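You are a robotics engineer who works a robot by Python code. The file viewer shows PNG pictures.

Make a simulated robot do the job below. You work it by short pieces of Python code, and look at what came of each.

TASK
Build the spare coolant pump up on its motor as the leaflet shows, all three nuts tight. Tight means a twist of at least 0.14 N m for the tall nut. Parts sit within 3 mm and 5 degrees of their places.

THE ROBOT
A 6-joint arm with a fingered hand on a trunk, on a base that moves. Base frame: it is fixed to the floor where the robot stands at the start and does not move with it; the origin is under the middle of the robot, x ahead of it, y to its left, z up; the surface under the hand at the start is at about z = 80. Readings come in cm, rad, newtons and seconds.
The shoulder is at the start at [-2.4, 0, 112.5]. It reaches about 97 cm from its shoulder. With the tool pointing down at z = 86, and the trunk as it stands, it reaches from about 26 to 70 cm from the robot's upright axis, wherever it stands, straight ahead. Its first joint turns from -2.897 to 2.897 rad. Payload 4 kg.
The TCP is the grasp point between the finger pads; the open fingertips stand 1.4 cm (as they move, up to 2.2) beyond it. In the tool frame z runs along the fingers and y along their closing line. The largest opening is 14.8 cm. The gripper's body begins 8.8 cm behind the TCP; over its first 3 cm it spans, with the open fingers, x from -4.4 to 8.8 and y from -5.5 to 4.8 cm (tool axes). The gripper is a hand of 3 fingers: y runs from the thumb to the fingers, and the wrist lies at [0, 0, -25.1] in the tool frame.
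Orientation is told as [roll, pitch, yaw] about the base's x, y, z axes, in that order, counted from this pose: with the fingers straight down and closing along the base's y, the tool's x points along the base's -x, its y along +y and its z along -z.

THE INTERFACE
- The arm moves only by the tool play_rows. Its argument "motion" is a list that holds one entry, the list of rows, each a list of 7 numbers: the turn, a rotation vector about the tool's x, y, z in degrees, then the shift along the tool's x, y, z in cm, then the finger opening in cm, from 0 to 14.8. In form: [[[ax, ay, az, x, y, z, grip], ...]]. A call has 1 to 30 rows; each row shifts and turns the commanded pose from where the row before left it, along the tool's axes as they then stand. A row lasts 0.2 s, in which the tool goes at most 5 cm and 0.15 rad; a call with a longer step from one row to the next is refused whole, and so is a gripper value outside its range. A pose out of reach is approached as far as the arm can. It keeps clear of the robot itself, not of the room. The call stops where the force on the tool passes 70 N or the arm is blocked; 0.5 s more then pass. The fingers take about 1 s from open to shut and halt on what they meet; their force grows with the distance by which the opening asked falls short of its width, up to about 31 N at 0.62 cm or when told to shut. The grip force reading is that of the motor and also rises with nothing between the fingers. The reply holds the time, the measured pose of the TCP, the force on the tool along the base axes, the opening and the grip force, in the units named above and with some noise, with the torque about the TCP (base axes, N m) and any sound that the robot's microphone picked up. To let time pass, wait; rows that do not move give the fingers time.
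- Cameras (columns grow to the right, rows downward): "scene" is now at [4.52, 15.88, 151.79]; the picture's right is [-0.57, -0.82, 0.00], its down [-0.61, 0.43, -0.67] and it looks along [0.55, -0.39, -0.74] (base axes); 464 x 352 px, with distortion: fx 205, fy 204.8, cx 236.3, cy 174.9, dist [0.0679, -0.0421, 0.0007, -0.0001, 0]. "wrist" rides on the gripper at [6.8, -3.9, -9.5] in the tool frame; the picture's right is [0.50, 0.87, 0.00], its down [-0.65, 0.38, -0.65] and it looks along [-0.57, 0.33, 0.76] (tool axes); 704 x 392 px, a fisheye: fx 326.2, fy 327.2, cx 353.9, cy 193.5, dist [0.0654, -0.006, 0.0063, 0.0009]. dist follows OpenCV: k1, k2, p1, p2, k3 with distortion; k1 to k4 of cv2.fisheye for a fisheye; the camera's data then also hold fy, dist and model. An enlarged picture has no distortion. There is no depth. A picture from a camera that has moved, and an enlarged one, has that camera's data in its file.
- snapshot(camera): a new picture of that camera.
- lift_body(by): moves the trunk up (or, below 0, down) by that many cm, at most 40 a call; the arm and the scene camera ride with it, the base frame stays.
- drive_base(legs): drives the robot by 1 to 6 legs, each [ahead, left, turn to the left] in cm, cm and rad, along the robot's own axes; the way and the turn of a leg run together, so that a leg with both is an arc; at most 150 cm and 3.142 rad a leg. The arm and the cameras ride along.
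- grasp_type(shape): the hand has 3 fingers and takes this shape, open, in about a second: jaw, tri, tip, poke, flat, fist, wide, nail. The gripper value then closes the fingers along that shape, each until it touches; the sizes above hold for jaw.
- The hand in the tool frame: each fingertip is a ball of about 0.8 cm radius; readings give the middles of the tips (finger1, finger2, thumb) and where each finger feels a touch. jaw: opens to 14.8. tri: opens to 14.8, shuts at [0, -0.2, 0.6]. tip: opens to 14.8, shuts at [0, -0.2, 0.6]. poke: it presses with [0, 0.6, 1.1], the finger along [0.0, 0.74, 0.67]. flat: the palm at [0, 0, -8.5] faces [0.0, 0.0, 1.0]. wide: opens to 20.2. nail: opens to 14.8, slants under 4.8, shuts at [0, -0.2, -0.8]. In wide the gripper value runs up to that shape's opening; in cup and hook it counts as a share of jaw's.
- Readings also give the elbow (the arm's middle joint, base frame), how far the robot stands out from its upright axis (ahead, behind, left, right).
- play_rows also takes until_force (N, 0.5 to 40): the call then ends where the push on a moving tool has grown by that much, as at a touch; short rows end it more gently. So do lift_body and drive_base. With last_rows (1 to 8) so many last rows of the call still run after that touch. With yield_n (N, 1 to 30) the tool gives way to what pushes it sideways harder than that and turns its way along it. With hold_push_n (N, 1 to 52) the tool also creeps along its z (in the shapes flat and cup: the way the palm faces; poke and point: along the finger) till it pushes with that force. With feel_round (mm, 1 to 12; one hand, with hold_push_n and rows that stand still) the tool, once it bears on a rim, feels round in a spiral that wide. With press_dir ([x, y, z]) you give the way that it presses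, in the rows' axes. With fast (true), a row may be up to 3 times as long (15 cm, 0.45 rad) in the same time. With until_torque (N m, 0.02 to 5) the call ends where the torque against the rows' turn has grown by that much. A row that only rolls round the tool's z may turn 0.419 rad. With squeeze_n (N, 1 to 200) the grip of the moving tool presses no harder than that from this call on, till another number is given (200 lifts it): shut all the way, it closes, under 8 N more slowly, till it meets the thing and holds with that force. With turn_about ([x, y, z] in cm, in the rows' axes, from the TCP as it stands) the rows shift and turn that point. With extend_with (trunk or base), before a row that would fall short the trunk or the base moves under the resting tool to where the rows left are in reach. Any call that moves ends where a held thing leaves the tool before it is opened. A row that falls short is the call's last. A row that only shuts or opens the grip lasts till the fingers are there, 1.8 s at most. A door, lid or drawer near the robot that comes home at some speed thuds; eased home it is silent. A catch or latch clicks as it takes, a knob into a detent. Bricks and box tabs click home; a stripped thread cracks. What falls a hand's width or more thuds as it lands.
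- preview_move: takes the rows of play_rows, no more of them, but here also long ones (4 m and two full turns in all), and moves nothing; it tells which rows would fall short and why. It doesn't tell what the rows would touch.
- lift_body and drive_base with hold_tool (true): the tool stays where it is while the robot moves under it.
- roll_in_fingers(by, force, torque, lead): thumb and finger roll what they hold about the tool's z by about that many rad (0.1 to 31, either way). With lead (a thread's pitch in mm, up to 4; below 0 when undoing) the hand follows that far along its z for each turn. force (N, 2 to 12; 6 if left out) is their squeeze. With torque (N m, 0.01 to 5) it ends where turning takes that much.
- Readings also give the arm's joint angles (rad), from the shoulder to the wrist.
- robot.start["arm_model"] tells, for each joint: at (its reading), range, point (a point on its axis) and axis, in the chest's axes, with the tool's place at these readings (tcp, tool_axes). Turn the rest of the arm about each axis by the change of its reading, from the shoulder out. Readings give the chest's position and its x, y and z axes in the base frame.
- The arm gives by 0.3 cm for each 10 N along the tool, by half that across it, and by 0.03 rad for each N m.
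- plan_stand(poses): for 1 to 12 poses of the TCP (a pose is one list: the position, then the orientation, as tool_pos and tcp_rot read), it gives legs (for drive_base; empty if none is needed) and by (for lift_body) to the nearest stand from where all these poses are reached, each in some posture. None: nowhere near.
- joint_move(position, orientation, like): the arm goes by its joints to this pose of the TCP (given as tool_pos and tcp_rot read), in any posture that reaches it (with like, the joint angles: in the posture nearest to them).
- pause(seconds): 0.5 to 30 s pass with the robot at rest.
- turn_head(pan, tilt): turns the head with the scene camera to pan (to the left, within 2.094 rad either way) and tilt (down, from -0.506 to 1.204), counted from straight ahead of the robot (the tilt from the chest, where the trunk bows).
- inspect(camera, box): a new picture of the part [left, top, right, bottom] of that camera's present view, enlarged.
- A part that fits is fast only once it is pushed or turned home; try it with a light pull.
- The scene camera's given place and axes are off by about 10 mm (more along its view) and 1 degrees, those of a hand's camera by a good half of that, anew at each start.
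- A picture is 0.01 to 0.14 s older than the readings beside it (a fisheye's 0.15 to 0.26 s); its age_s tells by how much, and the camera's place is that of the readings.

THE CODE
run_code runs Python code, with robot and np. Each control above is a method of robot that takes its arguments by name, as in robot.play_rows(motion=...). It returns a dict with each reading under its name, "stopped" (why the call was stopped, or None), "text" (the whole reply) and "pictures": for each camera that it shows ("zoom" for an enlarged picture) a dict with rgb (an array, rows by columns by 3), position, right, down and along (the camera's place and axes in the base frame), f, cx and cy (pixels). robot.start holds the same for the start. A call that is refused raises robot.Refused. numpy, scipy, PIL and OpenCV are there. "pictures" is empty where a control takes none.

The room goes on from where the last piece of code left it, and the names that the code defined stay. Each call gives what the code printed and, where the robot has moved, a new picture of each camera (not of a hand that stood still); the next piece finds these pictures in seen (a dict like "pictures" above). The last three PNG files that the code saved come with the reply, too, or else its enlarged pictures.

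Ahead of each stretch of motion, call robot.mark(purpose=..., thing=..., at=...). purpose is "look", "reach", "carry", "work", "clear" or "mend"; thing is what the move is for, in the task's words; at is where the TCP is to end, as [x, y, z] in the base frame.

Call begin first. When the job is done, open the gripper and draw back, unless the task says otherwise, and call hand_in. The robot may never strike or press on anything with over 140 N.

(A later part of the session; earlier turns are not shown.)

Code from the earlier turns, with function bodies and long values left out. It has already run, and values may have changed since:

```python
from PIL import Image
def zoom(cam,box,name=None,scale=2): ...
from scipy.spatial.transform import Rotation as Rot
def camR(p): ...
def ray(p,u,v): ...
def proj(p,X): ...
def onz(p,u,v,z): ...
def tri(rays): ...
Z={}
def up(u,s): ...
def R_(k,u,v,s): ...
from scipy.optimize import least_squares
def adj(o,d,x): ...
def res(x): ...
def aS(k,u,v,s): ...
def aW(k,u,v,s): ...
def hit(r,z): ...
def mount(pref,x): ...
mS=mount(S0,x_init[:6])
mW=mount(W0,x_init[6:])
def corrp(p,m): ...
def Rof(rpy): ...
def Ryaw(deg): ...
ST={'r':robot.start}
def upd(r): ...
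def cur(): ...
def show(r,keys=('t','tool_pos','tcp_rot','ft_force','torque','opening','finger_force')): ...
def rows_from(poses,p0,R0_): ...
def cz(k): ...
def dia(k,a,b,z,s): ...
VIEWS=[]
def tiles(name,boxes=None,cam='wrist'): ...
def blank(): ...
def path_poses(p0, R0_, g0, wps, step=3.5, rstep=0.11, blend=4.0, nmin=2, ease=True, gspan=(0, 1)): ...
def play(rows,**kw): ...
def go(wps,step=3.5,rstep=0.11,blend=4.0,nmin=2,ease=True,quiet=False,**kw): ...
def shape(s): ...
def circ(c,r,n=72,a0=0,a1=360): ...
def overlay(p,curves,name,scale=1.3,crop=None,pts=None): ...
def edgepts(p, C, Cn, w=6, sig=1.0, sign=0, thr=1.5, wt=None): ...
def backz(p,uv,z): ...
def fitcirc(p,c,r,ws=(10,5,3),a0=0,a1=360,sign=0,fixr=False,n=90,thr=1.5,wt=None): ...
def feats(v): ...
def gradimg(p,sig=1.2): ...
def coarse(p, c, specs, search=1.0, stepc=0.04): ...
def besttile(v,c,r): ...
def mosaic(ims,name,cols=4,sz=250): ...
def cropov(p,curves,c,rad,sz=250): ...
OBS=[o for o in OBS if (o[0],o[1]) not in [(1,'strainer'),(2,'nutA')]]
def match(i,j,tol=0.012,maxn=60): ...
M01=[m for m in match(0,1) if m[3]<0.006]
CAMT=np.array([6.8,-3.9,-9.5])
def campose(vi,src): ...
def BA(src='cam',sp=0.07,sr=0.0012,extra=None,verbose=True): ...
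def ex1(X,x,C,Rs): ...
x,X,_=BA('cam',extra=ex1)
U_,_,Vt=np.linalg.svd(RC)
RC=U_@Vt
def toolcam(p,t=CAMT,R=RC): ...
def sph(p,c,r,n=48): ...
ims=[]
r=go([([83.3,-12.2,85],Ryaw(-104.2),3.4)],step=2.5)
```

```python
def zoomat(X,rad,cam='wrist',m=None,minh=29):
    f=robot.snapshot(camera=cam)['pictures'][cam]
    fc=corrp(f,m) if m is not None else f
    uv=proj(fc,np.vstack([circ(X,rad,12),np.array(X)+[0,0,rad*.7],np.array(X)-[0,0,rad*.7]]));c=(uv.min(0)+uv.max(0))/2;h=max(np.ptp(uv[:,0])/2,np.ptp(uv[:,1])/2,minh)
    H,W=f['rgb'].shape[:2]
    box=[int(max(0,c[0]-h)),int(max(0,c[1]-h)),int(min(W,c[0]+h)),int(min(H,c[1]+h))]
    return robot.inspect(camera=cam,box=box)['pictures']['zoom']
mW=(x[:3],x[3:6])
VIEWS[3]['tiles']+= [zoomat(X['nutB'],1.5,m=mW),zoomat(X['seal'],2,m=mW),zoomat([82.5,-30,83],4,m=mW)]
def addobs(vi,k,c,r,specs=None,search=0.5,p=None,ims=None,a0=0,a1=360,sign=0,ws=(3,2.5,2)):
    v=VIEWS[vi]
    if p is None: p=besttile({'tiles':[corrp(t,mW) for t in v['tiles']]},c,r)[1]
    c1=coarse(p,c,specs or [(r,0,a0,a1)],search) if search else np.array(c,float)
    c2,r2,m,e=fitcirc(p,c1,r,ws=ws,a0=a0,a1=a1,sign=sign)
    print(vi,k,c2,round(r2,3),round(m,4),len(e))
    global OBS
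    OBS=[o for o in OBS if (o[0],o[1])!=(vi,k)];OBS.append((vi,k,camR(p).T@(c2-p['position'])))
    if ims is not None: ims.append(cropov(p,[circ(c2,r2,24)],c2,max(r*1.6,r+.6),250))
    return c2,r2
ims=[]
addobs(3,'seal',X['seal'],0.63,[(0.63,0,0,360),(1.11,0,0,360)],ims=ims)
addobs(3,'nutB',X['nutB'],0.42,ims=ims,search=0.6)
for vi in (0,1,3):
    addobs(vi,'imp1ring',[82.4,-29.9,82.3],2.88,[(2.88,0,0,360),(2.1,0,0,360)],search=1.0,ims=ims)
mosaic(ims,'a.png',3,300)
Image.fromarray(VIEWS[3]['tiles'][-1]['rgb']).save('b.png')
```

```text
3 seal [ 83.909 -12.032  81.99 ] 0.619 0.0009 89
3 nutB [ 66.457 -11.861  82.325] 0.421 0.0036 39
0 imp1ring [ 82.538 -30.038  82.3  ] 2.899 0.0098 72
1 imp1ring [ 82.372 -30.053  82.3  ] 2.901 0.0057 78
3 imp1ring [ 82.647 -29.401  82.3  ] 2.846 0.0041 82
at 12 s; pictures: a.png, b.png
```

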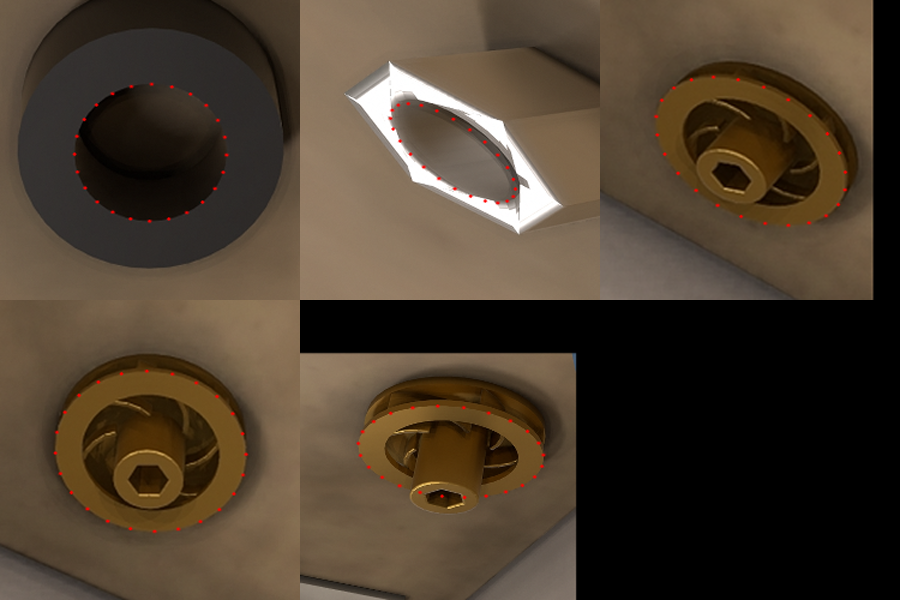

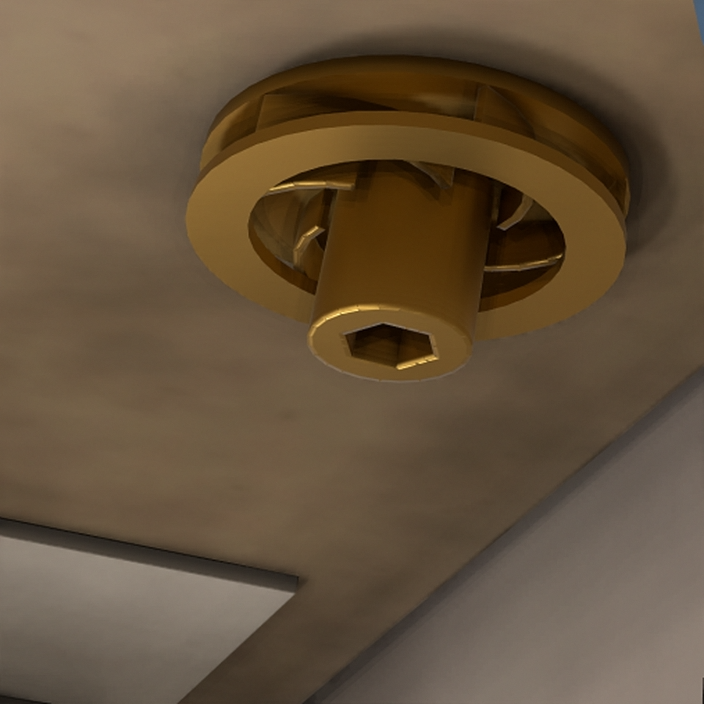

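```python
RAD={}
def addobs(vi,k,c,r,specs=None,search=0.5,p=None,ims=None,a0=0,a1=360,sign=0,ws=(3,2.5,2),quiet=False):
    global OBS
    v=VIEWS[vi]
    if p is None: p=besttile({'tiles':[corrp(t,mW) for t in v['tiles']]},c,r)[1]
    c1=coarse(p,c,specs or [(r,0,a0,a1)],search) if search else np.array(c,float)
    c2,r2,m,e=fitcirc(p,c1,r,ws=ws,a0=a0,a1=a1,sign=sign)
    if not quiet: print(vi,k,c2,round(r2,3),round(m,4),len(e))
    OBS=[o for o in OBS if (o[0],o[1])!=(vi,k)];OBS.append((vi,k,camR(p).T@(c2-p['position'])))
    d=np.linalg.norm(c2-p['position']);RAD[(vi,k)]=(r2/d,0.25/p['f']+0.002*r2/d)
    if ims is not None: ims.append(cropov(p,[circ(c2,r2,24)],c2,max(r*1.6,r+.6),250))
    return c2,r2
ims=[]
for vi in range(4):
    c,_=addobs(vi,'seal',X['seal'],0.63,[(0.63,0,0,360),(1.11,0,0,360)],ims=ims,search=0.7)
for vi in (0,1,3): addobs(vi,'imp1ring',[82.5,-29.9,82.3],2.88,[(2.88,0,0,360),(2.1,0,0,360)],search=1.0,ims=ims)
for vi in (0,1,3): addobs(vi,'imp1hub',[82.5,-29.9,84.0],1.08,[(1.08,0,0,360),(.56,0,0,360)],search=1.0,ims=ims)
for vi in (0,1): addobs(vi,'bowl2',X['bowl2'],1.3,ims=ims)
def ex2(X,x,C,Rs):
    r=[(X['nutA'][2]-X['nutB'][2])/0.03] if 'nutA' in X else []
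    for k in {k for _,k in RAD}:
        if k not in X: continue
        ob=[(RAD[(vi,kk)][0]*np.linalg.norm(X[k]-C[vi]),RAD[(vi,kk)][1]*np.linalg.norm(X[k]-C[vi])) for vi,kk in RAD if kk==k]
        a=np.array(ob);mu=(a[:,0]/a[:,1]**2).sum()/(1/a[:,1]**2).sum();r+=list((a[:,0]-mu)/a[:,1])
    return r
x,X,cm=BA('cam',extra=ex2);x2,X2,cm2=BA('tool',extra=ex2)
mosaic(ims,'a.png',4,220)
```

```text
0 seal [ 83.624 -12.294  81.99 ] 0.624 0.0048 89
1 seal [ 83.406 -12.261  81.99 ] 0.625 0.0047 89
2 seal [ 83.536 -12.227  81.99 ] 0.628 0.0015 83
3 seal [ 83.909 -12.032  81.99 ] 0.619 0.0009 89
0 imp1ring [ 82.537 -30.038  82.3  ] 2.899 0.0099 72
1 imp1ring [ 82.372 -30.053  82.3  ] 2.901 0.0057 78
3 imp1ring [ 82.647 -29.401  82.3  ] 2.846 0.0041 82
0 imp1hub [ 82.235 -29.937  84.   ] 1.063 0.0189 90
1 imp1hub [ 82.16  -30.077  84.   ] 1.047 0.0052 90
3 imp1hub [ 82.626 -28.653  84.   ] 1.013 0.0074 29
0 bowl2 [ 68.576 -27.     81.697] 1.294 0.0021 90
1 bowl2 [ 68.39  -26.991  81.697] 1.295 0.0013 90
cam cost 54.4 mount [0.228 0.78  0.662] [-0.474 -0.011  0.434] sd [0.113 0.27  0.31 ] [0.106 0.12  0.159]
[[-0.047  0.013  0.003 -0.036  0.068 -0.004]
 [ 0.006 -0.033 -0.048  0.049 -0.028 -0.116]
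 [ 0.081  0.029 -0.024 -0.012 -0.026  0.033]
 [-0.041 -0.008  0.07  -0.03   0.021  0.077]]
{'bowl2': array([ 68.766, -26.921,  81.635]), 'imp1hub': array([ 82.776, -30.023,  83.611]), 'imp1ring': array([ 82.771, -30.025,  82.23 ]), 'nutA': array([84.865,  3.434, 82.196]), 'nutB': array([ 66.277, -12.208,  82.199]), 'seal': array([ 84.015, -12.202,  81.768]), 'tall': array([ 59.248, -40.992,  82.39 ])}
tool cost 55.2 mount [0.233 0.641 0.542] [-0.373  0.065  0.535] sd [0.113 0.27  0.31 ] [0.105 0.121 0.159]
[[-0.054  0.007  0.001 -0.03   0.057 -0.007]
 [ 0.02  -0.014 -0.048  0.043 -0.024 -0.112]
 [ 0.065  0.007  0.022 -0.012 -0.029  0.033]
 [-0.031 -0.     0.025 -0.015  0.018  0.076]]
{'bowl2': array([ 68.497, -26.904,  81.58 ]), 'imp1hub': array([ 82.504, -30.015,  83.545]), 'imp1ring': array([ 82.501, -30.018,  82.161]), 'nutA': array([84.618,  3.466, 82.152]), 'nutB': array([ 66.018, -12.173,  82.16 ]), 'seal': array([ 83.749, -12.157,  81.711]), 'tall': array([ 58.964, -40.985,  82.344])}
at 12 s; pictures: a.png
```

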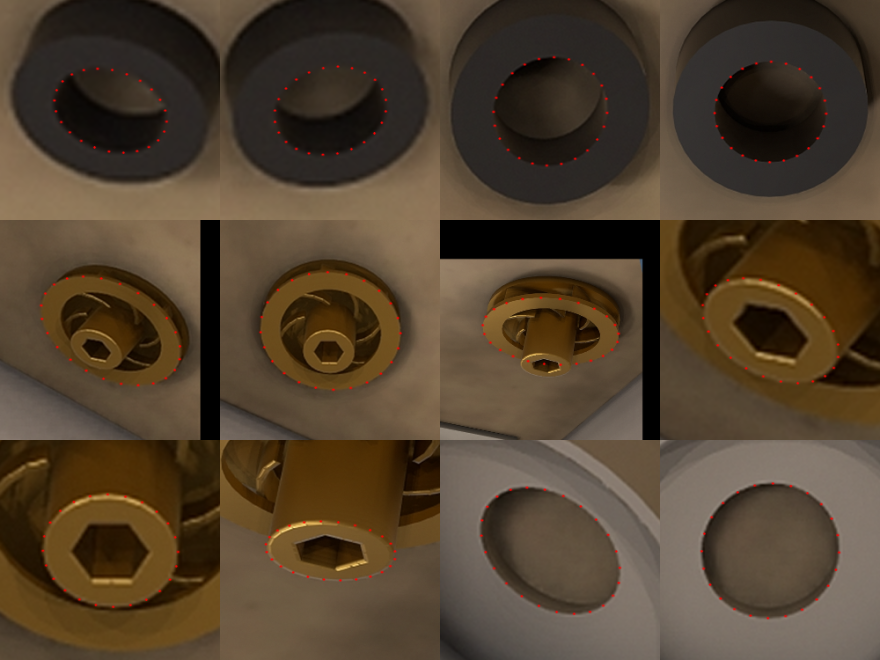

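```python
Z['s3']=zoom('scene',[138,145,192,196],'a.png',2.2)
Z['w4_tips']=zoom('wrist',[170,80,540,392],'b.png',1.5)
```

```text
at 12 s; pictures: a.png, b.png
```

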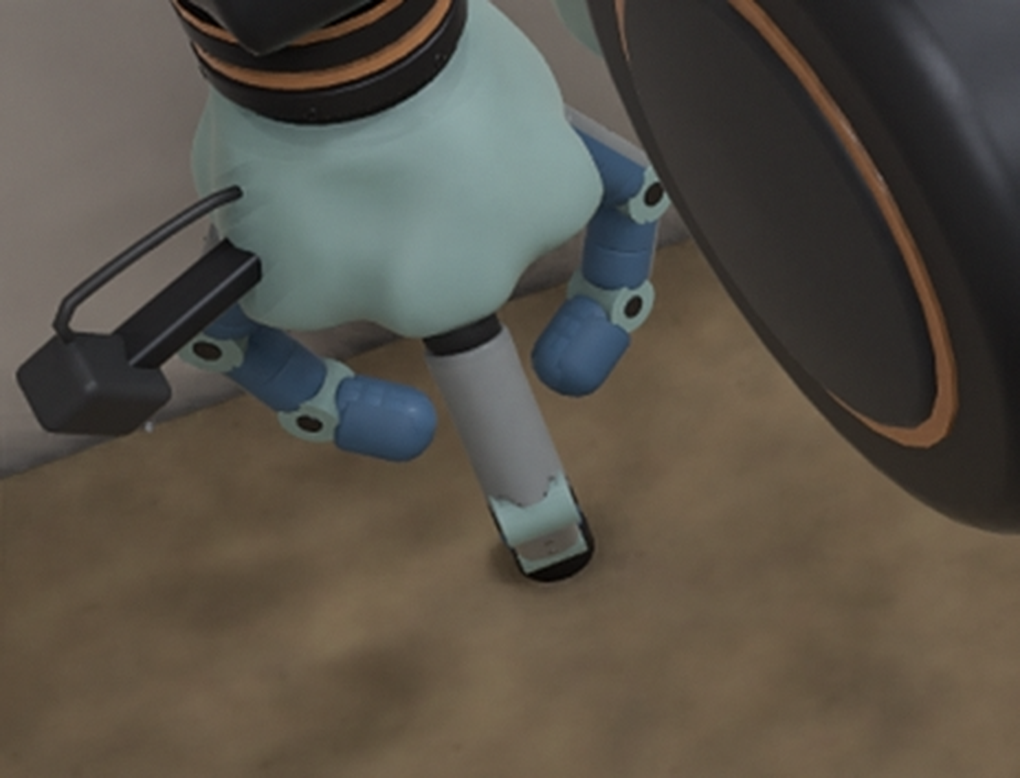

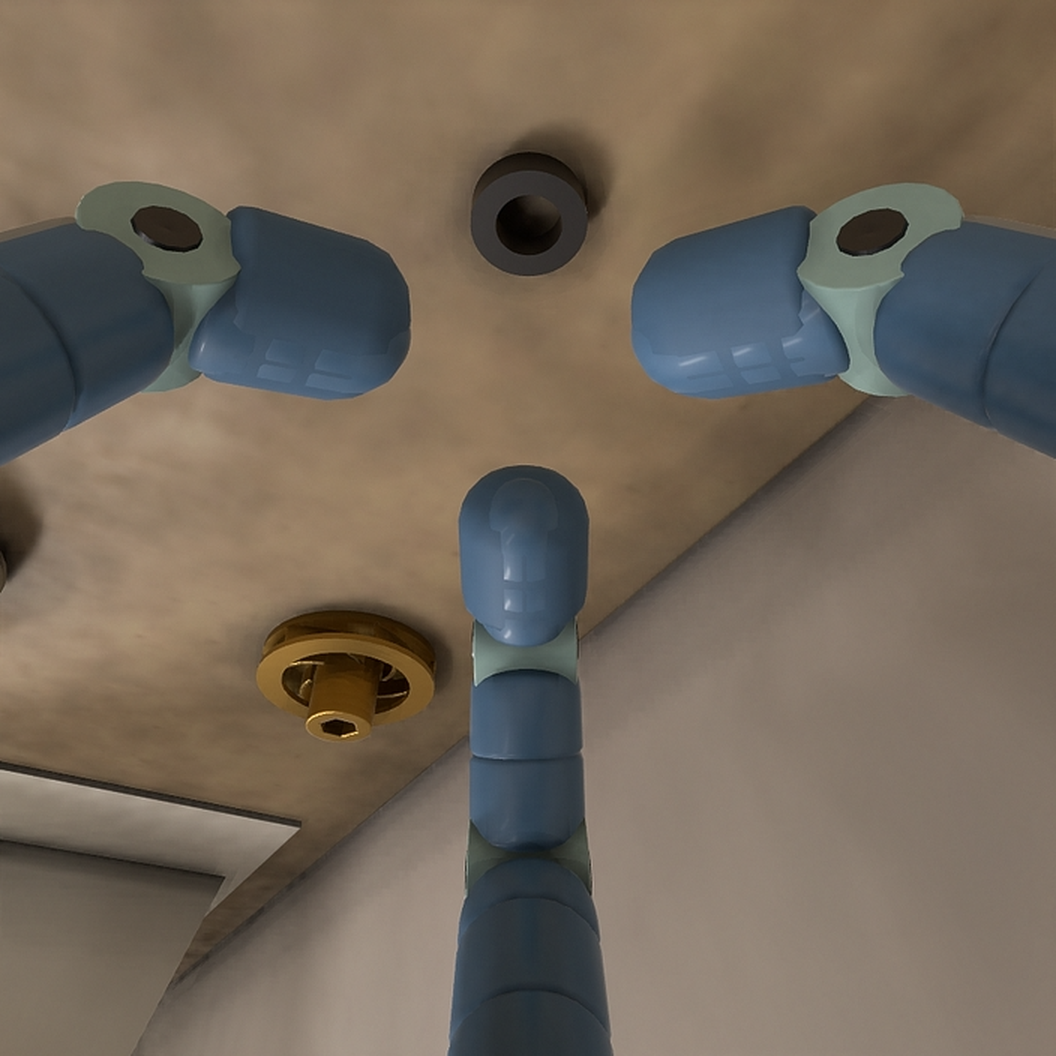

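```python
def blob(p,u,v,rad,thr=None):
    g=p['rgb'].astype(float).mean(2);yy,xx=np.mgrid[:g.shape[0],:g.shape[1]];m=np.hypot(xx-u,yy-v)<rad
    thr=thr or (g[int(v),int(u)]+np.percentile(g[m],80))/2
    from scipy.ndimage import label
    L,n=label((g<thr)&m);k=L==L[int(round(v)),int(round(u))];return xx[k].mean(),yy[k].mean(),k.sum()
zl=zoom('wrist',[45,135,130,220]);zr=zoom('wrist',[585,130,670,215]);zf=zoom('wrist',[305,280,405,392],'b.png',1.2)
F=VIEWS[3]['full']
def bear(p,u,v): return camR(p).T@ray(p,u,v)[1]
def pix(p,b): return proj(p,p['position']+camR(p)@b*10)[0]
b_thP=blob(zl,*pix(zl,bear(F,87,176)),200);b_f1P=blob(zr,*pix(zr,bear(F,626,172)),200)
q=Z['w4_tips'];b_thD=blob(q,168/1.5,229/1.5,32);b_f1D=blob(q,871/1.5,230/1.5,32)
q=Z['s3'];sb=[blob(q,u/2.2,v/2.2,9) for u,v in [(207,351),(309,424),(653,194),(632,306)]]
print(b_thP,b_f1P,b_thD,b_f1D,sb)
mosaic([zl['rgb'],zr['rgb']],'a.png',2,400)
```

```text
(np.float64(405.14862860865105), np.float64(365.8709409172176), np.int64(72153)) (np.float64(299.86579663977807), np.float64(366.5917381698608), np.int64(38926)) (np.float64(111.30968360498562), np.float64(152.11888782358582), np.int64(1043)) (np.float64(580.8039747064138), np.float64(154.46522131887986), np.int64(1107)) [(np.float64(93.77272727272727), np.float64(159.17045454545453), np.int64(88)), (np.float64(140.35211267605635), np.float64(192.53521126760563), np.int64(71)), (np.float64(298.7962962962963), np.float64(86.99074074074075), np.int64(108)), (np.float64(287.6031746031746), np.float64(139.3015873015873), np.int64(63))]
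at 12 s; pictures: b.png, a.png
```

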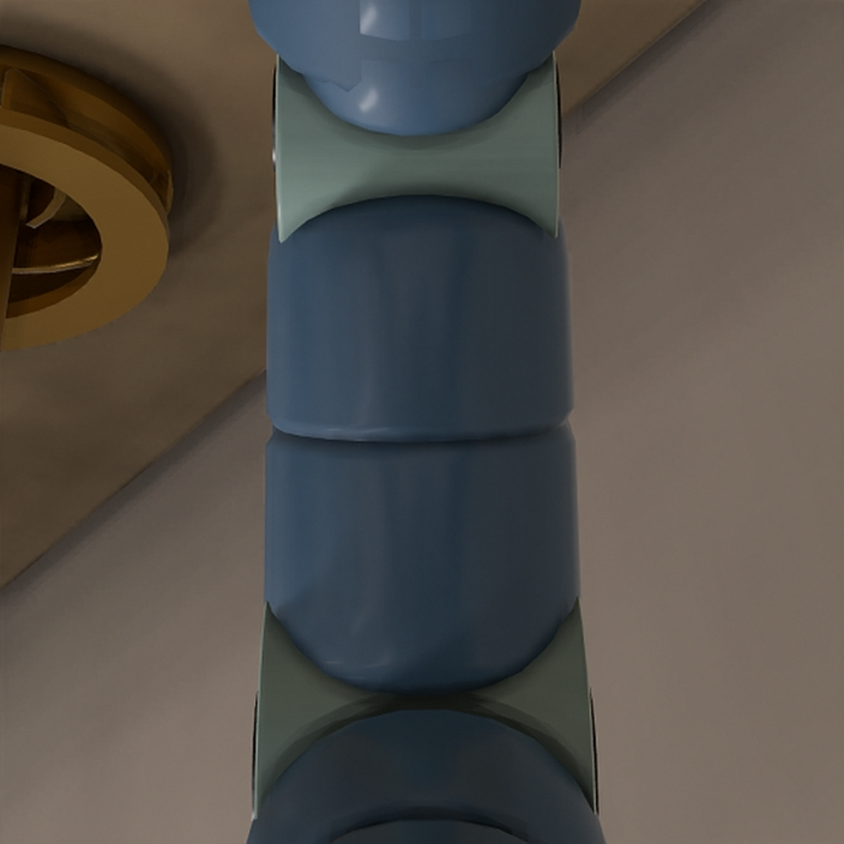

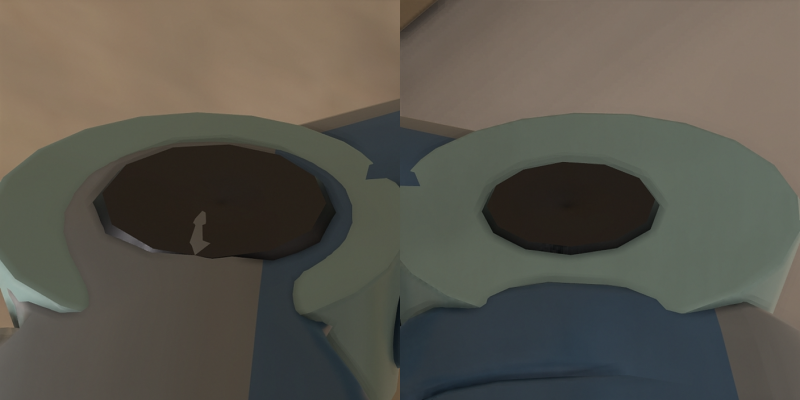

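```python
def fp(phi,rho,z,w): a=np.radians(phi);return np.array([rho*np.cos(a)-w*np.sin(a),rho*np.sin(a)+w*np.cos(a),z])
wobs=[(-90,'P',+1,bear(zl,222*1.76,201*1.76)),(30,'P',-1,bear(zr,168*1.76,205*1.76)),(-90,'D',+1,bear(Z['w4_tips'],b_thD[0],b_thD[1]-0.5)),(30,'D',-1,bear(Z['w4_tips'],b_f1D[0],b_f1D[1]-0.5)),
(150,'D',+1,bear(zf,274/1.2,120/1.2)),(150,'D',-1,bear(zf,561/1.2,118/1.2)),(150,'P',+1,bear(zf,254/1.2,742/1.2)),(150,'P',-1,bear(zf,596/1.2,738/1.2))]
sobs=[(30,'P',-1,sb[0]),(30,'D',-1,sb[1]),(150,'P',+1,sb[2]),(150,'D',+1,sb[3])]
p3,R3=cur();sc=corrp(Z['s3'],mS)
def f(y):
    t=y[:3];Rc=RC@Rot.from_rotvec(y[3:6]).as_matrix();J={'P':y[6:9],'D':y[9:12]};r=[]
    for phi,j,sg,b in wobs:
        d=Rc.T@(fp(phi,J[j][0],J[j][1],sg*J[j][2])-t);r+=list(np.cross(d/np.linalg.norm(d),b)*np.linalg.norm(d)/0.03)
    for phi,j,sg,b in sobs:
        r+=list((proj(sc,p3+R3@fp(phi,J[j][0],J[j][1],sg*J[j][2]))[0]+y[12:14]-b[:2])/0.7)
    r+=list((t-CAMT)/[2,2,0.01])+list((y[3:6]-x2[3:6])/0.003)+list(y[12:14]/15)
    return r
s=least_squares(f,np.r_[CAMT,0,0,0,7,-4,1,4.5,-1.5,1,0,0]);y=s.x;print(y,np.degrees(y[3:6]),s.cost);print(s.fun)
print('cam offset',RC.T@(y[:3]-np.array([6.63,-3.93,-9.45])),np.hypot(*y[:2]))
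```

```text
[ 5.852 -3.404 -9.5   -0.008  0.002  0.008  6.173 -5.672  0.938  4.535 -2.792  0.878 16.694  6.418] [-0.441  0.097  0.435] 16.809418317116126
[-0.528  1.961 -0.403 -0.351  1.317  0.471  2.044 -1.71   0.59  -0.525 -0.772  0.075 -0.68  -0.064 -0.025 -0.761 -0.499  0.217  0.518 -0.128  0.121
  0.672  0.428 -0.328 -0.219 -0.543 -1.016 -1.148 -1.036  2.289  2.218 -0.618 -0.474  0.248  0.015 -0.392  0.186 -0.581  1.113  0.428]
cam offset [0.067 0.742 0.575] 6.7694006454952484
at 12 s; pictures: none, as the robot has not moved
```

```python
T0=np.array([6.63,-3.93,-9.45])
def campose(vi,src):
    v=VIEWS[vi];q=v['full'];Rc=camR(q);U,_,Vt=np.linalg.svd(Rc);Rc=U@Vt
    p=np.array(v['r']['tool_pos']);R=Rof(v['r']['tcp_rot'])
    if src=='cam': return np.array(q['position'],float),Rc
    if src=='tool': return p+R@T0,Rc
    if src=='toolR': return p+R@T0,R@RC
def ex3(X,x,C,Rs):
    t=T0+RC@x[:3]
    return ex2(X,x,C,Rs)+[(np.hypot(*t[:2])-6.78)/0.12,(t[:2]@[0.5,0.866]+0.02)/0.03]
for s_ in ('cam','toolR','tool'): x,X,cm=BA(s_,extra=ex3)
print(T0+RC@x[:3])
robot.mark(purpose='reach',thing='seal ring',at=[*X['seal'][:2],80.9])
r=go([([*X['seal'][:2],82.0],Ryaw(-104.2),3.4)],step=1.5)
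r=play([[0,0,0,0,0,0.15,3.4]]*14,until_force=2.5);print(r['text'])
```

```text
cam cost 60.2 mount [0.079 0.76  0.647] [-0.354  0.111  0.345] sd [0.029 0.267 0.307] [0.095 0.091 0.157]
[[-0.076  0.015  0.015 -0.036  0.058 -0.009]
 [ 0.051 -0.01  -0.042  0.044 -0.043 -0.092]
 [ 0.029  0.047 -0.044  0.008 -0.003  0.01 ]
 [-0.005 -0.052  0.071 -0.031  0.02   0.086]]
{'bowl2': array([ 68.701, -26.996,  81.623]), 'imp1hub': array([ 82.728, -30.058,  83.558]), 'imp1ring': array([ 82.723, -30.061,  82.175]), 'nutA': array([84.666,  3.364, 82.182]), 'nutB': array([ 66.175, -12.289,  82.18 ]), 'seal': array([ 83.782, -12.262,  81.869]), 'tall': array([ 59.232, -41.091,  82.385])}
toolR cost 55.7 mount [0.069 0.647 0.559] [-0.029  0.273  0.349] sd [0.029 0.267 0.307] [0.097 0.091 0.158]
[[-0.075  0.037 -0.005  0.008  0.028  0.014]
 [ 0.068  0.005 -0.05  -0.001 -0.002 -0.087]
 [-0.01  -0.073  0.075  0.006 -0.011 -0.032]
 [ 0.017  0.032 -0.021 -0.014  0.011  0.102]]
{'bowl2': array([ 68.454, -26.988,  81.45 ]), 'imp1hub': array([ 82.544, -30.047,  83.313]), 'imp1ring': array([ 82.541, -30.05 ,  81.92 ]), 'nutA': array([84.366,  3.409, 82.029]), 'nutB': array([ 65.904, -12.242,  82.03 ]), 'seal': array([ 83.378, -12.301,  81.92 ]), 'tall': array([ 58.983, -41.132,  82.228])}
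tool cost 53.5 mount [0.079 0.672 0.574] [-0.291  0.154  0.567] sd [0.029 0.267 0.307] [0.088 0.091 0.154]
[[-0.07  -0.006  0.017 -0.027  0.047 -0.029]
 [ 0.028 -0.001 -0.068  0.043 -0.014 -0.118]
 [ 0.034  0.028  0.007 -0.008 -0.014  0.043]
 [ 0.007 -0.021  0.044 -0.027  0.012  0.095]]
{'bowl2': array([ 68.462, -26.969,  81.588]), 'imp1hub': array([ 82.441, -30.071,  83.537]), 'imp1ring': array([ 82.44 , -30.074,  82.153]), 'nutA': array([84.54 ,  3.36 , 82.172]), 'nutB': array([ 65.984, -12.256,  82.18 ]), 'seal': array([ 83.673, -12.245,  81.726]), 'tall': array([ 58.949, -41.039,  82.35 ])}
[ 5.904 -3.42  -9.456]
t=13.0; tool_pos=[83.39, -12.16, 82.0]; tcp_rot=[0.0, 0.002, -1.819]; ft_force=[0.5, -0.4, -0.5]; torque=[-0.01, -0.01, -0.01]; opening=3.42; finger_force=0.0 | stopped: None
t: 16.7
tool_pos: [83.55, -12.15, 79.95]
tcp_rot: [0.002, 0.002, -1.819]
ft_force: [-0.1, 0.4, 1.0]
torque: [-0.02, 0.0, 0.01]
opening: 3.42
finger_force: 0.1
shape: nail
fingertips: [[2.11, 1.16, -0.77], [-2.11, 1.24, -0.85], [-0.02, -2.5, -0.85]]
touch: [-, -, [-0.01, -2.58, 0.13]]
joint angles: [-0.253, 1.147, 0.0, 0.845, -0.038, 1.021, 0.272]
elbow: [52.12, -12.71, 119.96]
joints allow a turn about the tool's z of: [2.618, -3.142]
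trunk travel left (down, up): [-27.5, 4.2]
robot x, y, heading: [17.35, -13.31, -0.249]
stands out: [69.0, 27.8, 35.7, 26.0]
chest position: [12.13, -12.02, 112.88]
chest axes: [[0.9613, -0.2416, -0.1322], [0.2437, 0.9698, 0.0], [0.1282, -0.0322, 0.9912]]
head pan, tilt: [-0.497, 0.901]
stopped in row 14: the force on the tool changed by as much as was asked; the commanded pose now lies on the row's line, as far along as the tool got
at 17 s; pictures: scene, wrist
```

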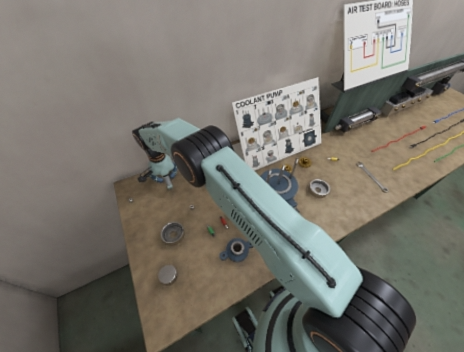

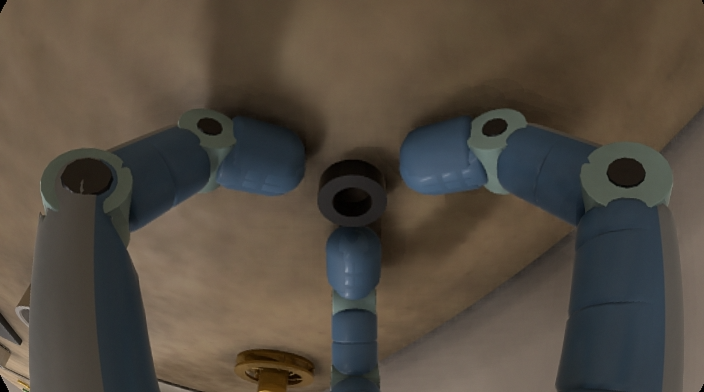

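```python
TC=np.array([5.90,-3.42,-8.40]);RM=RC@Rot.from_rotvec(np.radians([-0.2,0.18,0.45])).as_matrix()
def wcam(p,r=None):
    r=r or ST['r'];P_=np.array(r['tool_pos'],float);R=Rof(r['tcp_rot'])
    q=dict(p);q['position']=P_+R@TC;q['right'],q['down'],q['along']=(R@RM).T;return q
def wzoom(X,rad,minh=29,tool=False):
    f=dict(VIEWS[0]['full']);fc=toolcam(f,TC,RM) if tool else wcam(f)
    uv=proj(fc,np.vstack([circ(X,rad,12),np.array(X)+[0,0,rad*.7],np.array(X)-[0,0,rad*.7]]));c=(uv.min(0)+uv.max(0))/2;h=max(np.ptp(uv[:,0])/2,np.ptp(uv[:,1])/2,minh)
    box=[int(max(0,c[0]-h)),int(max(0,c[1]-h)),int(min(704,c[0]+h)),int(min(392,c[1]+h))]
    q=robot.inspect(camera='wrist',box=box)['pictures']['zoom']
    return toolcam(q,TC,RM) if tool else wcam(q)
q=wzoom([83.6,-12.2,80.65],1.8)
c1=coarse(q,[83.6,-12.2,80.65],[(0.63,0,0,360),(1.11,0,0,360)],0.5);c,r_,m,e=fitcirc(q,c1,0.63,ws=(6,3,2));print(c,r_,m)
robot.mark(purpose='reach',thing='seal ring',at=[83.55,-12.15,79.95])
r=play([[0,0,0,0,0,0,0]]*2,squeeze_n=5,hold_push_n=3);print(r['text'])
robot.mark(purpose='carry',thing='seal ring',at=[83.55,-12.15,84])
r=play([[0,0,0,0,0,-0.8,0]]*5);print(r['text'])
blank()
```

```text
[ 83.599 -12.438  80.65 ] 0.6427580856814622 0.0006014548168877809
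t: 18.0
tool_pos: [83.58, -12.14, 79.99]
tcp_rot: [0.002, 0.002, -1.819]
ft_force: [-0.2, -0.5, 1.0]
mean force: [0.06, -0.14, 2.11]
torque: [0.0, 0.01, 0.0]
opening: 1.9
finger_force: 4.6
shape: nail
fingertips: [[1.33, 0.79, -0.82], [-1.45, 0.81, -0.93], [-0.05, -1.85, -0.86]]
touch: [[0.87, 0.4, -0.89], [-0.88, 0.51, -0.82], [-0.03, -1.27, -0.73]]
joint angles: [-0.253, 1.145, 0.0, 0.85, -0.038, 1.018, 0.274]
elbow: [52.31, -12.81, 119.96]
joints allow a turn about the tool's z of: [2.618, -3.142]
trunk travel left (down, up): [-27.5, 4.2]
robot x, y, heading: [17.35, -13.31, -0.249]
stands out: [68.9, 27.8, 35.7, 26.0]
chest position: [12.12, -12.02, 112.88]
chest axes: [[0.9613, -0.2416, -0.1322], [0.2437, 0.9698, 0.0], [0.1282, -0.0322, 0.9912]]
head pan, tilt: [-0.497, 0.901]
t: 19.5
tool_pos: [83.36, -12.21, 83.84]
tcp_rot: [0.002, 0.002, -1.819]
ft_force: [-0.9, 0.2, -0.5]
torque: [0.0, 0.02, 0.02]
opening: 1.9
finger_force: 5.6
shape: nail
fingertips: [[1.33, 0.79, -0.82], [-1.45, 0.81, -0.93], [-0.05, -1.85, -0.86]]
touch: [[0.91, 0.36, -0.89], [-0.9, 0.53, -0.92], [0.03, -1.17, -0.93]]
joint angles: [-0.255, 1.068, 0.0, 0.894, -0.037, 1.051, 0.274]
elbow: [51.3, -12.98, 122.92]
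joints allow a turn about the tool's z of: [2.618, -3.142]
trunk travel left (down, up): [-27.5, 4.2]
robot x, y, heading: [17.35, -13.31, -0.249]
stands out: [68.7, 27.8, 35.7, 26.0]
chest position: [12.13, -12.02, 112.88]
chest axes: [[0.9613, -0.2416, -0.1323], [0.2437, 0.9698, 0.0], [0.1283, -0.0322, 0.9912]]
head pan, tilt: [-0.497, 0.901]
at 19 s; pictures: scene, wrist, z.png
```

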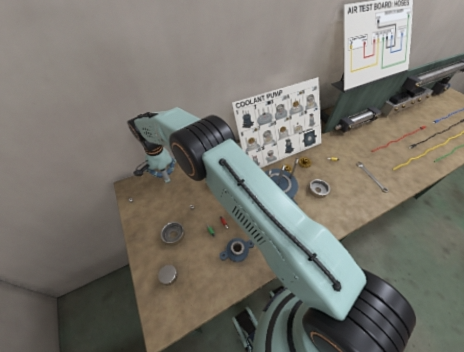

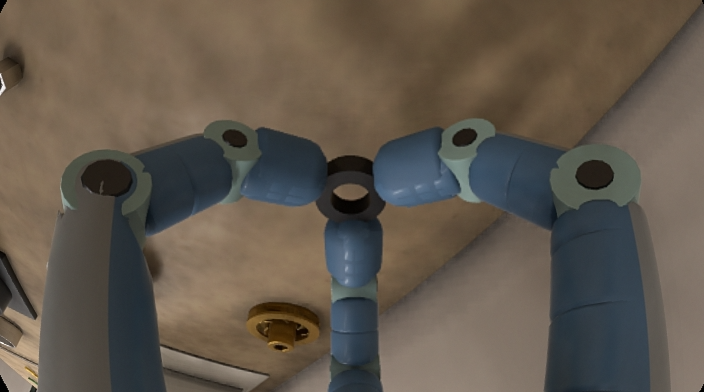

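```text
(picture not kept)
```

```python
def circ3(x,r,dz=0,n=90,a0=0,a1=360):
    # x: centre(3), tilt(2)
    Rr=Rot.from_rotvec([x[3],x[4],0]).as_matrix();return (circ([0,0,dz],r,n,a0,a1))@Rr.T+x[:3]
def fit3(ps,x0,specs,ws=(5,3,2),tilt=True,free=None,thr=1.5,prior=None):
    # ps: camera or list; specs: list of [r,dz,a0,a1]; free: list of (spec index, 0 for r / 1 for dz)
    if isinstance(ps,dict): ps=[ps]
    x=np.r_[np.array(x0,float),np.zeros(5)][:5];specs=[list(s) for s in specs];free=free or []
    for w in ws:
        E=[]
        for p in ps:
            for i,s in enumerate(specs):
                r,dz,a0,a1=s[:4]
                e=edgepts(p,circ3(x,r,dz,90,a0,a1),circ3(x,r+.05,dz,90,a0,a1),w,thr=thr,sign=s[4] if len(s)>4 else 0)
                if len(e): E.append((p,i,np.array([ray(p,*u)[1] for u in e])))
        def f(y):
            sp=[list(s) for s in specs]
            for k,(i,j) in enumerate(free): sp[i][j]=y[5+k]
            Rr=Rot.from_rotvec([y[3],y[4],0]).as_matrix();out=[]
            for p,i,D in E:
                o=Rr.T@(p['position']-y[:3]);d=D@Rr;t=(sp[i][1]-o[2])/d[:,2];Q=o[:2]+d[:,:2]*t[:,None]
                out.append((np.linalg.norm(Q,axis=1)-sp[i][0])*p['f']/np.median(t))
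            out.append(y[3:5]*(1 if tilt else 1e5))
            if prior: out.append(np.array(prior(y)))
            return np.concatenate(out)
        s_=least_squares(f,np.r_[x,[specs[i][j] for i,j in free]],loss='cauchy',f_scale=0.5,x_scale='jac');x=s_.x[:5]
        for k,(i,j) in enumerate(free): specs[i][j]=s_.x[5+k]
    return x,specs,float(np.median(abs(s_.fun))),sum(len(e[2]) for e in E)
def curves(x,specs,n=36): return [circ3(x,s[0],s[1],n,s[2],s[3]) for s in specs]
q=wzoom([0,0,-0.8],1.8,tool=True)
c1=coarse(q,[0,-0.1,-0.8],[(0.63,0,0,360)],0.5)
xs,sp,m,n=fit3(q,c1,[[0.632,0,0,360],[1.106,0,100,200],[1.106,0.8,-60,0]],ws=(10,5,3,2),free=[(2,1)]);print(xs,np.degrees(xs[3:]),sp,m,n)
overlay(q,curves(xs,sp),'a.png',1.2)
```

```text
[ 0.018 -0.098 -0.947 -0.016  0.002] [-0.903  0.108] [[0.632, 0, 0, 360], [1.106, 0, 100, 200], [1.106, np.float64(0.7995157261286725), -60, 0]] 0.15272320951784352 230
at 19 s; pictures: a.png
```

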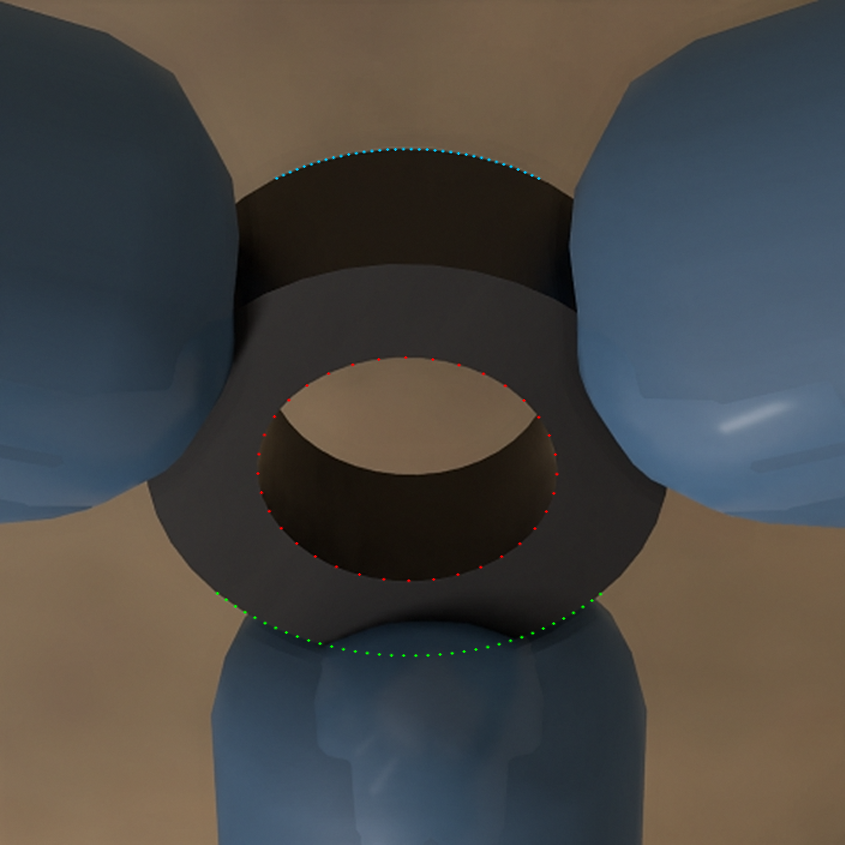

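```python
HELD=xs.copy()
# motor from the start views with the new mount
r0=robot.start
qw=wcam(Z['w_motor'],r0);qw2=wcam(Z['w_motor2'],r0)
for k,(u,v),z in [('shaft_top',(199,103),104.1),('shaft_bot',(695,175),94.5),('studL_top',(593,424),104.6)]: print(k,onz(qw,up(u,1.5),up(v,1.5),z))
robot.mark(purpose='carry',thing='seal ring',at=[46,-36.5,110])
r=go([([80,-14,96],Ryaw(-95),0),([58,-29,111],Ryaw(-55),0),([46,-36.5,110],Ryaw(-44.2),0)],step=3.5,blend=7)
print(r['text'])
```

```text
shaft_top [ 46.129 -36.542 104.1  ]
shaft_bot [ 46.196 -36.471  94.5  ]
studL_top [ 47.437 -31.714 104.6  ]
t=23.7; tool_pos=[46.14, -36.32, 110.11]; tcp_rot=[-0.002, -0.001, -0.777]; ft_force=[0.9, 0.2, -0.1]; torque=[-0.01, -0.01, -0.01]; opening=1.93; finger_force=4.8 | stopped: None
t: 23.7
tool_pos: [46.14, -36.32, 110.11]
tcp_rot: [-0.002, -0.001, -0.777]
ft_force: [0.9, 0.2, -0.1]
torque: [-0.01, -0.01, -0.01]
opening: 1.93
finger_force: 4.8
shape: nail
fingertips: [[1.33, 0.79, -0.82], [-1.45, 0.81, -0.93], [-0.05, -1.85, -0.86]]
touch: [[0.96, 0.44, -0.92], [-0.88, 0.47, -0.84], [0.0, -1.17, -0.88]]
joint angles: [0.436, -0.03, 0.0, 2.011, 0.061, 1.038, -1.503]
elbow: [21.96, -15.68, 149.38]
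joints allow a turn about the tool's z of: [4.538, -1.396]
trunk travel left (down, up): [-27.5, 4.2]
robot x, y, heading: [17.35, -13.32, -0.249]
stands out: [40.4, 27.8, 35.7, 26.0]
chest position: [12.13, -12.03, 112.88]
chest axes: [[0.9613, -0.2416, -0.1322], [0.2437, 0.9699, 0.0], [0.1282, -0.0322, 0.9912]]
head pan, tilt: [-0.497, 0.901]
at 24 s; pictures: scene, wrist
```

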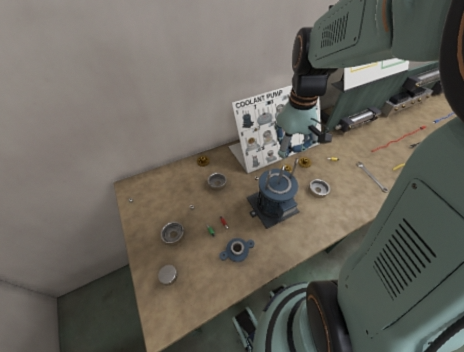

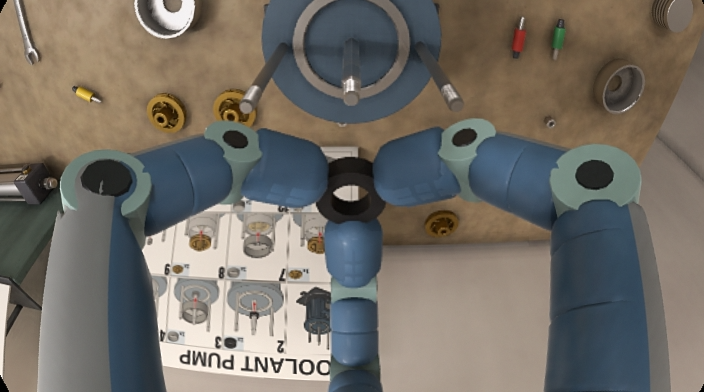

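```python
v=tiles('motorhover',[[x,y,x+130,y+130] for y in (0,) for x in (50,170,290,410,530)]+[[130,200,260,330],[220,200,350,330],[170,260,300,390],[390,180,500,270],[570,40,680,130]])
Z['m1']=wcam(zoom('wrist',[230,0,475,135],'a.png',1.5))
Z['m1s']=wcam(zoom('wrist',[315,35,387,110],'b.png',1.3))
Z['m1i']=wcam(zoom('wrist',[140,80,265,140],'c.png',1.3))
```

```text
at 24 s; pictures: a.png, b.png, c.png
```

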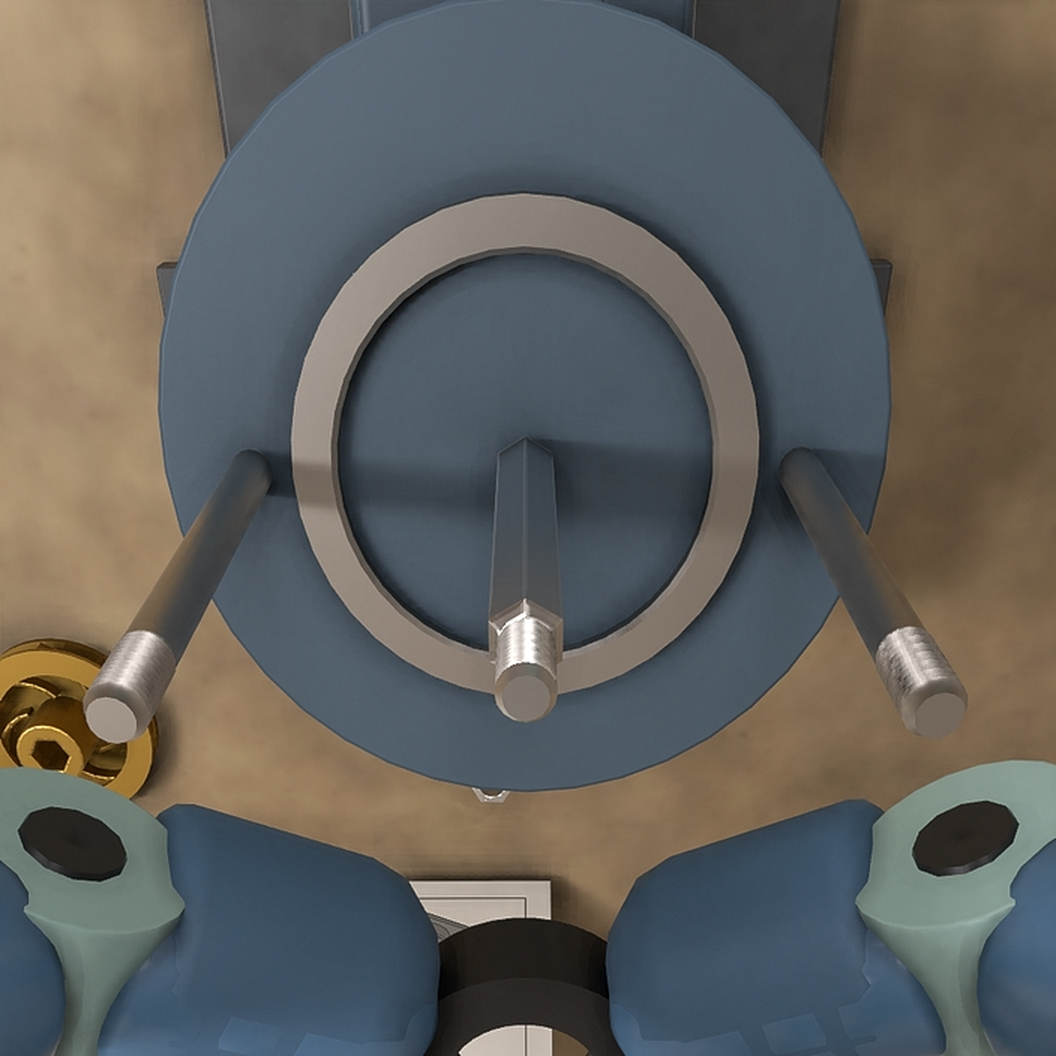

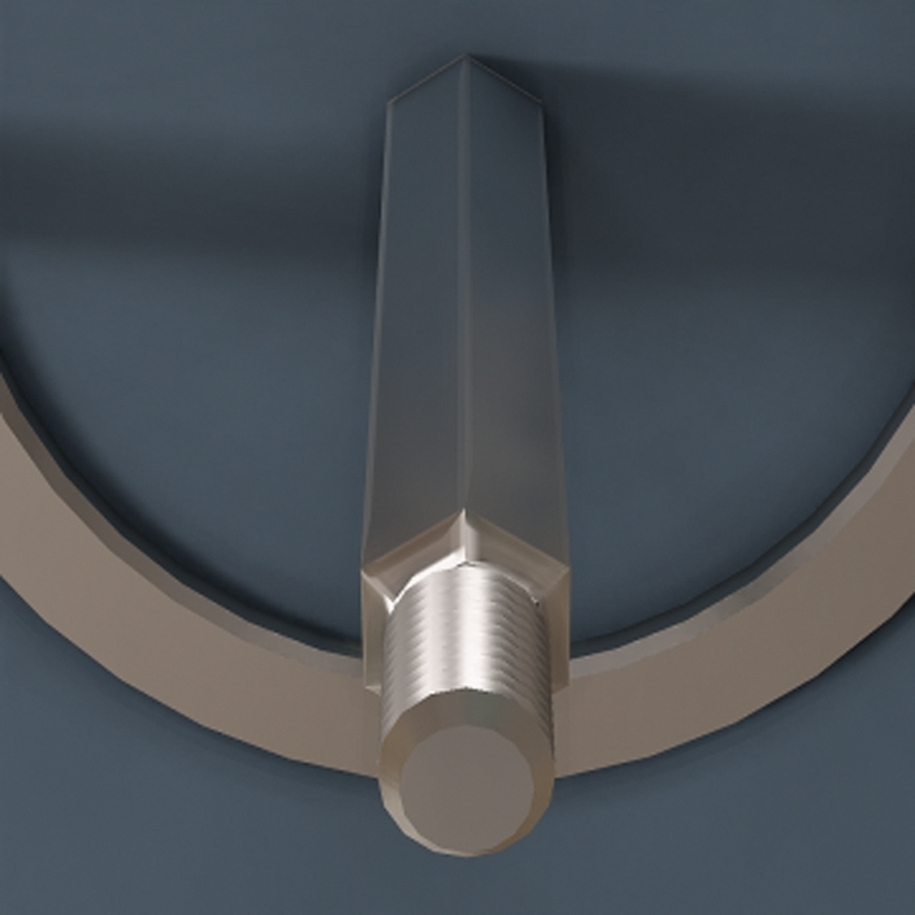

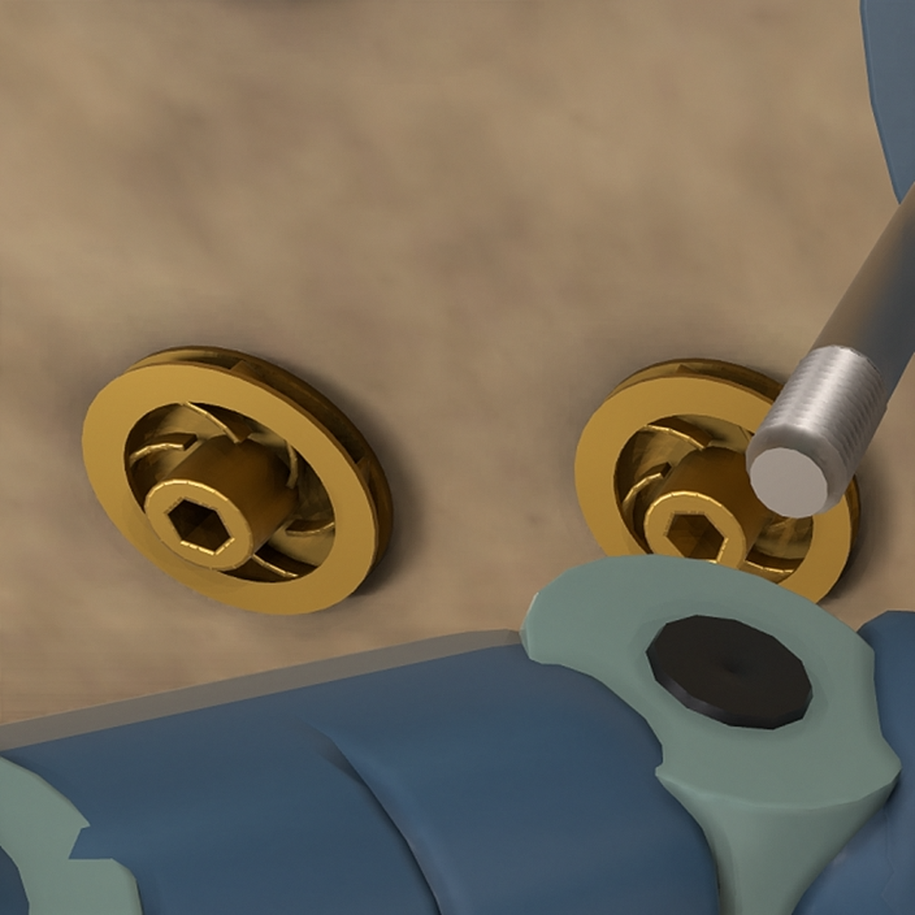

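```python
VIEWS[0]['tiles']+=[Z['w_motor'],Z['w_motor2']];VIEWS[4]['tiles']+=[Z['m1'],Z['m1s'],Z['m1i']]
def addobs(vi,k,c,r,specs=None,search=0.5,p=None,ims=None,a0=0,a1=360,sign=0,ws=(3,2.5,2),quiet=False):
    global OBS
    v=VIEWS[vi]
    if p is None: p=besttile({'tiles':[wcam(t,v['r']) for t in v['tiles']]},c,r)[1]
    else: p=wcam(p,v['r'])
    c1=coarse(p,c,specs or [(r,0,a0,a1)],search) if search else np.array(c,float)
    c2,r2,m,e=fitcirc(p,c1,r,ws=ws,a0=a0,a1=a1,sign=sign)
    if not quiet: print(vi,k,c2,round(r2,3),round(m,4),len(e))
    OBS=[o for o in OBS if (o[0],o[1])!=(vi,k)];OBS.append((vi,k,camR(p).T@(c2-p['position'])))
    d=np.linalg.norm(c2-p['position']);RAD[(vi,k)]=(r2/d,0.25/p['f']+0.002*r2/d)
    if ims is not None: ims.append(cropov(p,[circ(c2,r2,24)],c2,max(r*1.3,r+.3),250))
    return c2,r2
ims=[]
def pick(vi,p,u,v,s,z): return onz(wcam(p,VIEWS[vi]['r']),up(u,s),up(v,s),z)
addobs(4,'shaft',pick(4,Z['m1s'],467,787,1.3,104.1),0.27,p=Z['m1s'],search=0,ims=ims,ws=(6,3,2))
addobs(0,'shaft',pick(0,Z['w_motor'],199,103,1.5,104.1),0.27,p=Z['w_motor'],search=0,ims=ims)
addobs(4,'studL',pick(4,Z['m1'],940,716,1.5,104.5),0.27,p=Z['m1'],search=0,ims=ims)
addobs(0,'studL',pick(0,Z['w_motor'],593,424,1.5,104.5),0.27,p=Z['w_motor'],search=0,ims=ims)
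addobs(4,'studR',pick(4,Z['m1i'],788,482,1.3,104.5),0.27,p=Z['m1i'],search=0,ims=ims)
addobs(0,'studR',pick(0,Z['w_motor2'],254,552,1.5,104.5),0.27,p=Z['w_motor2'],search=0,ims=ims)
addobs(4,'ring',[46.15,-36.5,94.9],4.1,p=Z['m1'],search=0.4,ims=ims,ws=(6,3,2))
addobs(0,'ring',[46.15,-36.5,94.9],4.1,p=Z['w_motor2'],search=0.4,ims=ims,ws=(6,3,2))
addobs(4,'imp2ring',pick(4,Z['m1i'],229,489,1.3,81.1),2.9,p=Z['m1i'],search=0.3,ims=ims)
addobs(0,'imp2ring',[51,-65,81.1],2.9,[(2.9,0,0,360),(2.0,0,0,360)],p=Z['w_motor2'],search=1.2,ims=ims)
addobs(4,'nutB',[65.98,-12.26,81.2],0.42,search=0.4,ims=ims)
addobs(4,'imp1ring',[82.44,-30.07,81.1],2.9,search=0.5,ims=ims)
mosaic(ims,'a.png',4,250)
```

```text
4 shaft [ 45.957 -36.323 104.1  ] 0.298 0.0016 82
0 shaft [ 46.144 -36.551 104.1  ] 0.3 0.0016 85
4 studL [ 47.304 -31.414 104.5  ] 0.3 0.0015 88
0 studL [ 47.484 -31.781 104.5  ] 0.301 0.0011 90
4 studR [ 44.742 -41.282 104.5  ] 0.303 0.0012 90
0 studR [ 44.916 -41.589 104.5  ] 0.299 0.0012 90
4 ring [ 45.921 -36.33   94.9  ] 4.22 0.0035 87
0 ring [ 46.15  -36.546  94.9  ] 4.228 0.0036 76
4 imp2ring [ 50.6   -64.151  81.1  ] 2.888 0.0026 90
0 imp2ring [ 50.846 -64.327  81.1  ] 2.9 0.007 82
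4 nutB [ 65.696 -12.262  81.2  ] 0.413 0.0079 82
4 imp1ring [ 82.171 -29.974  81.1  ] 2.881 0.0034 88
at 24 s; pictures: a.png
```

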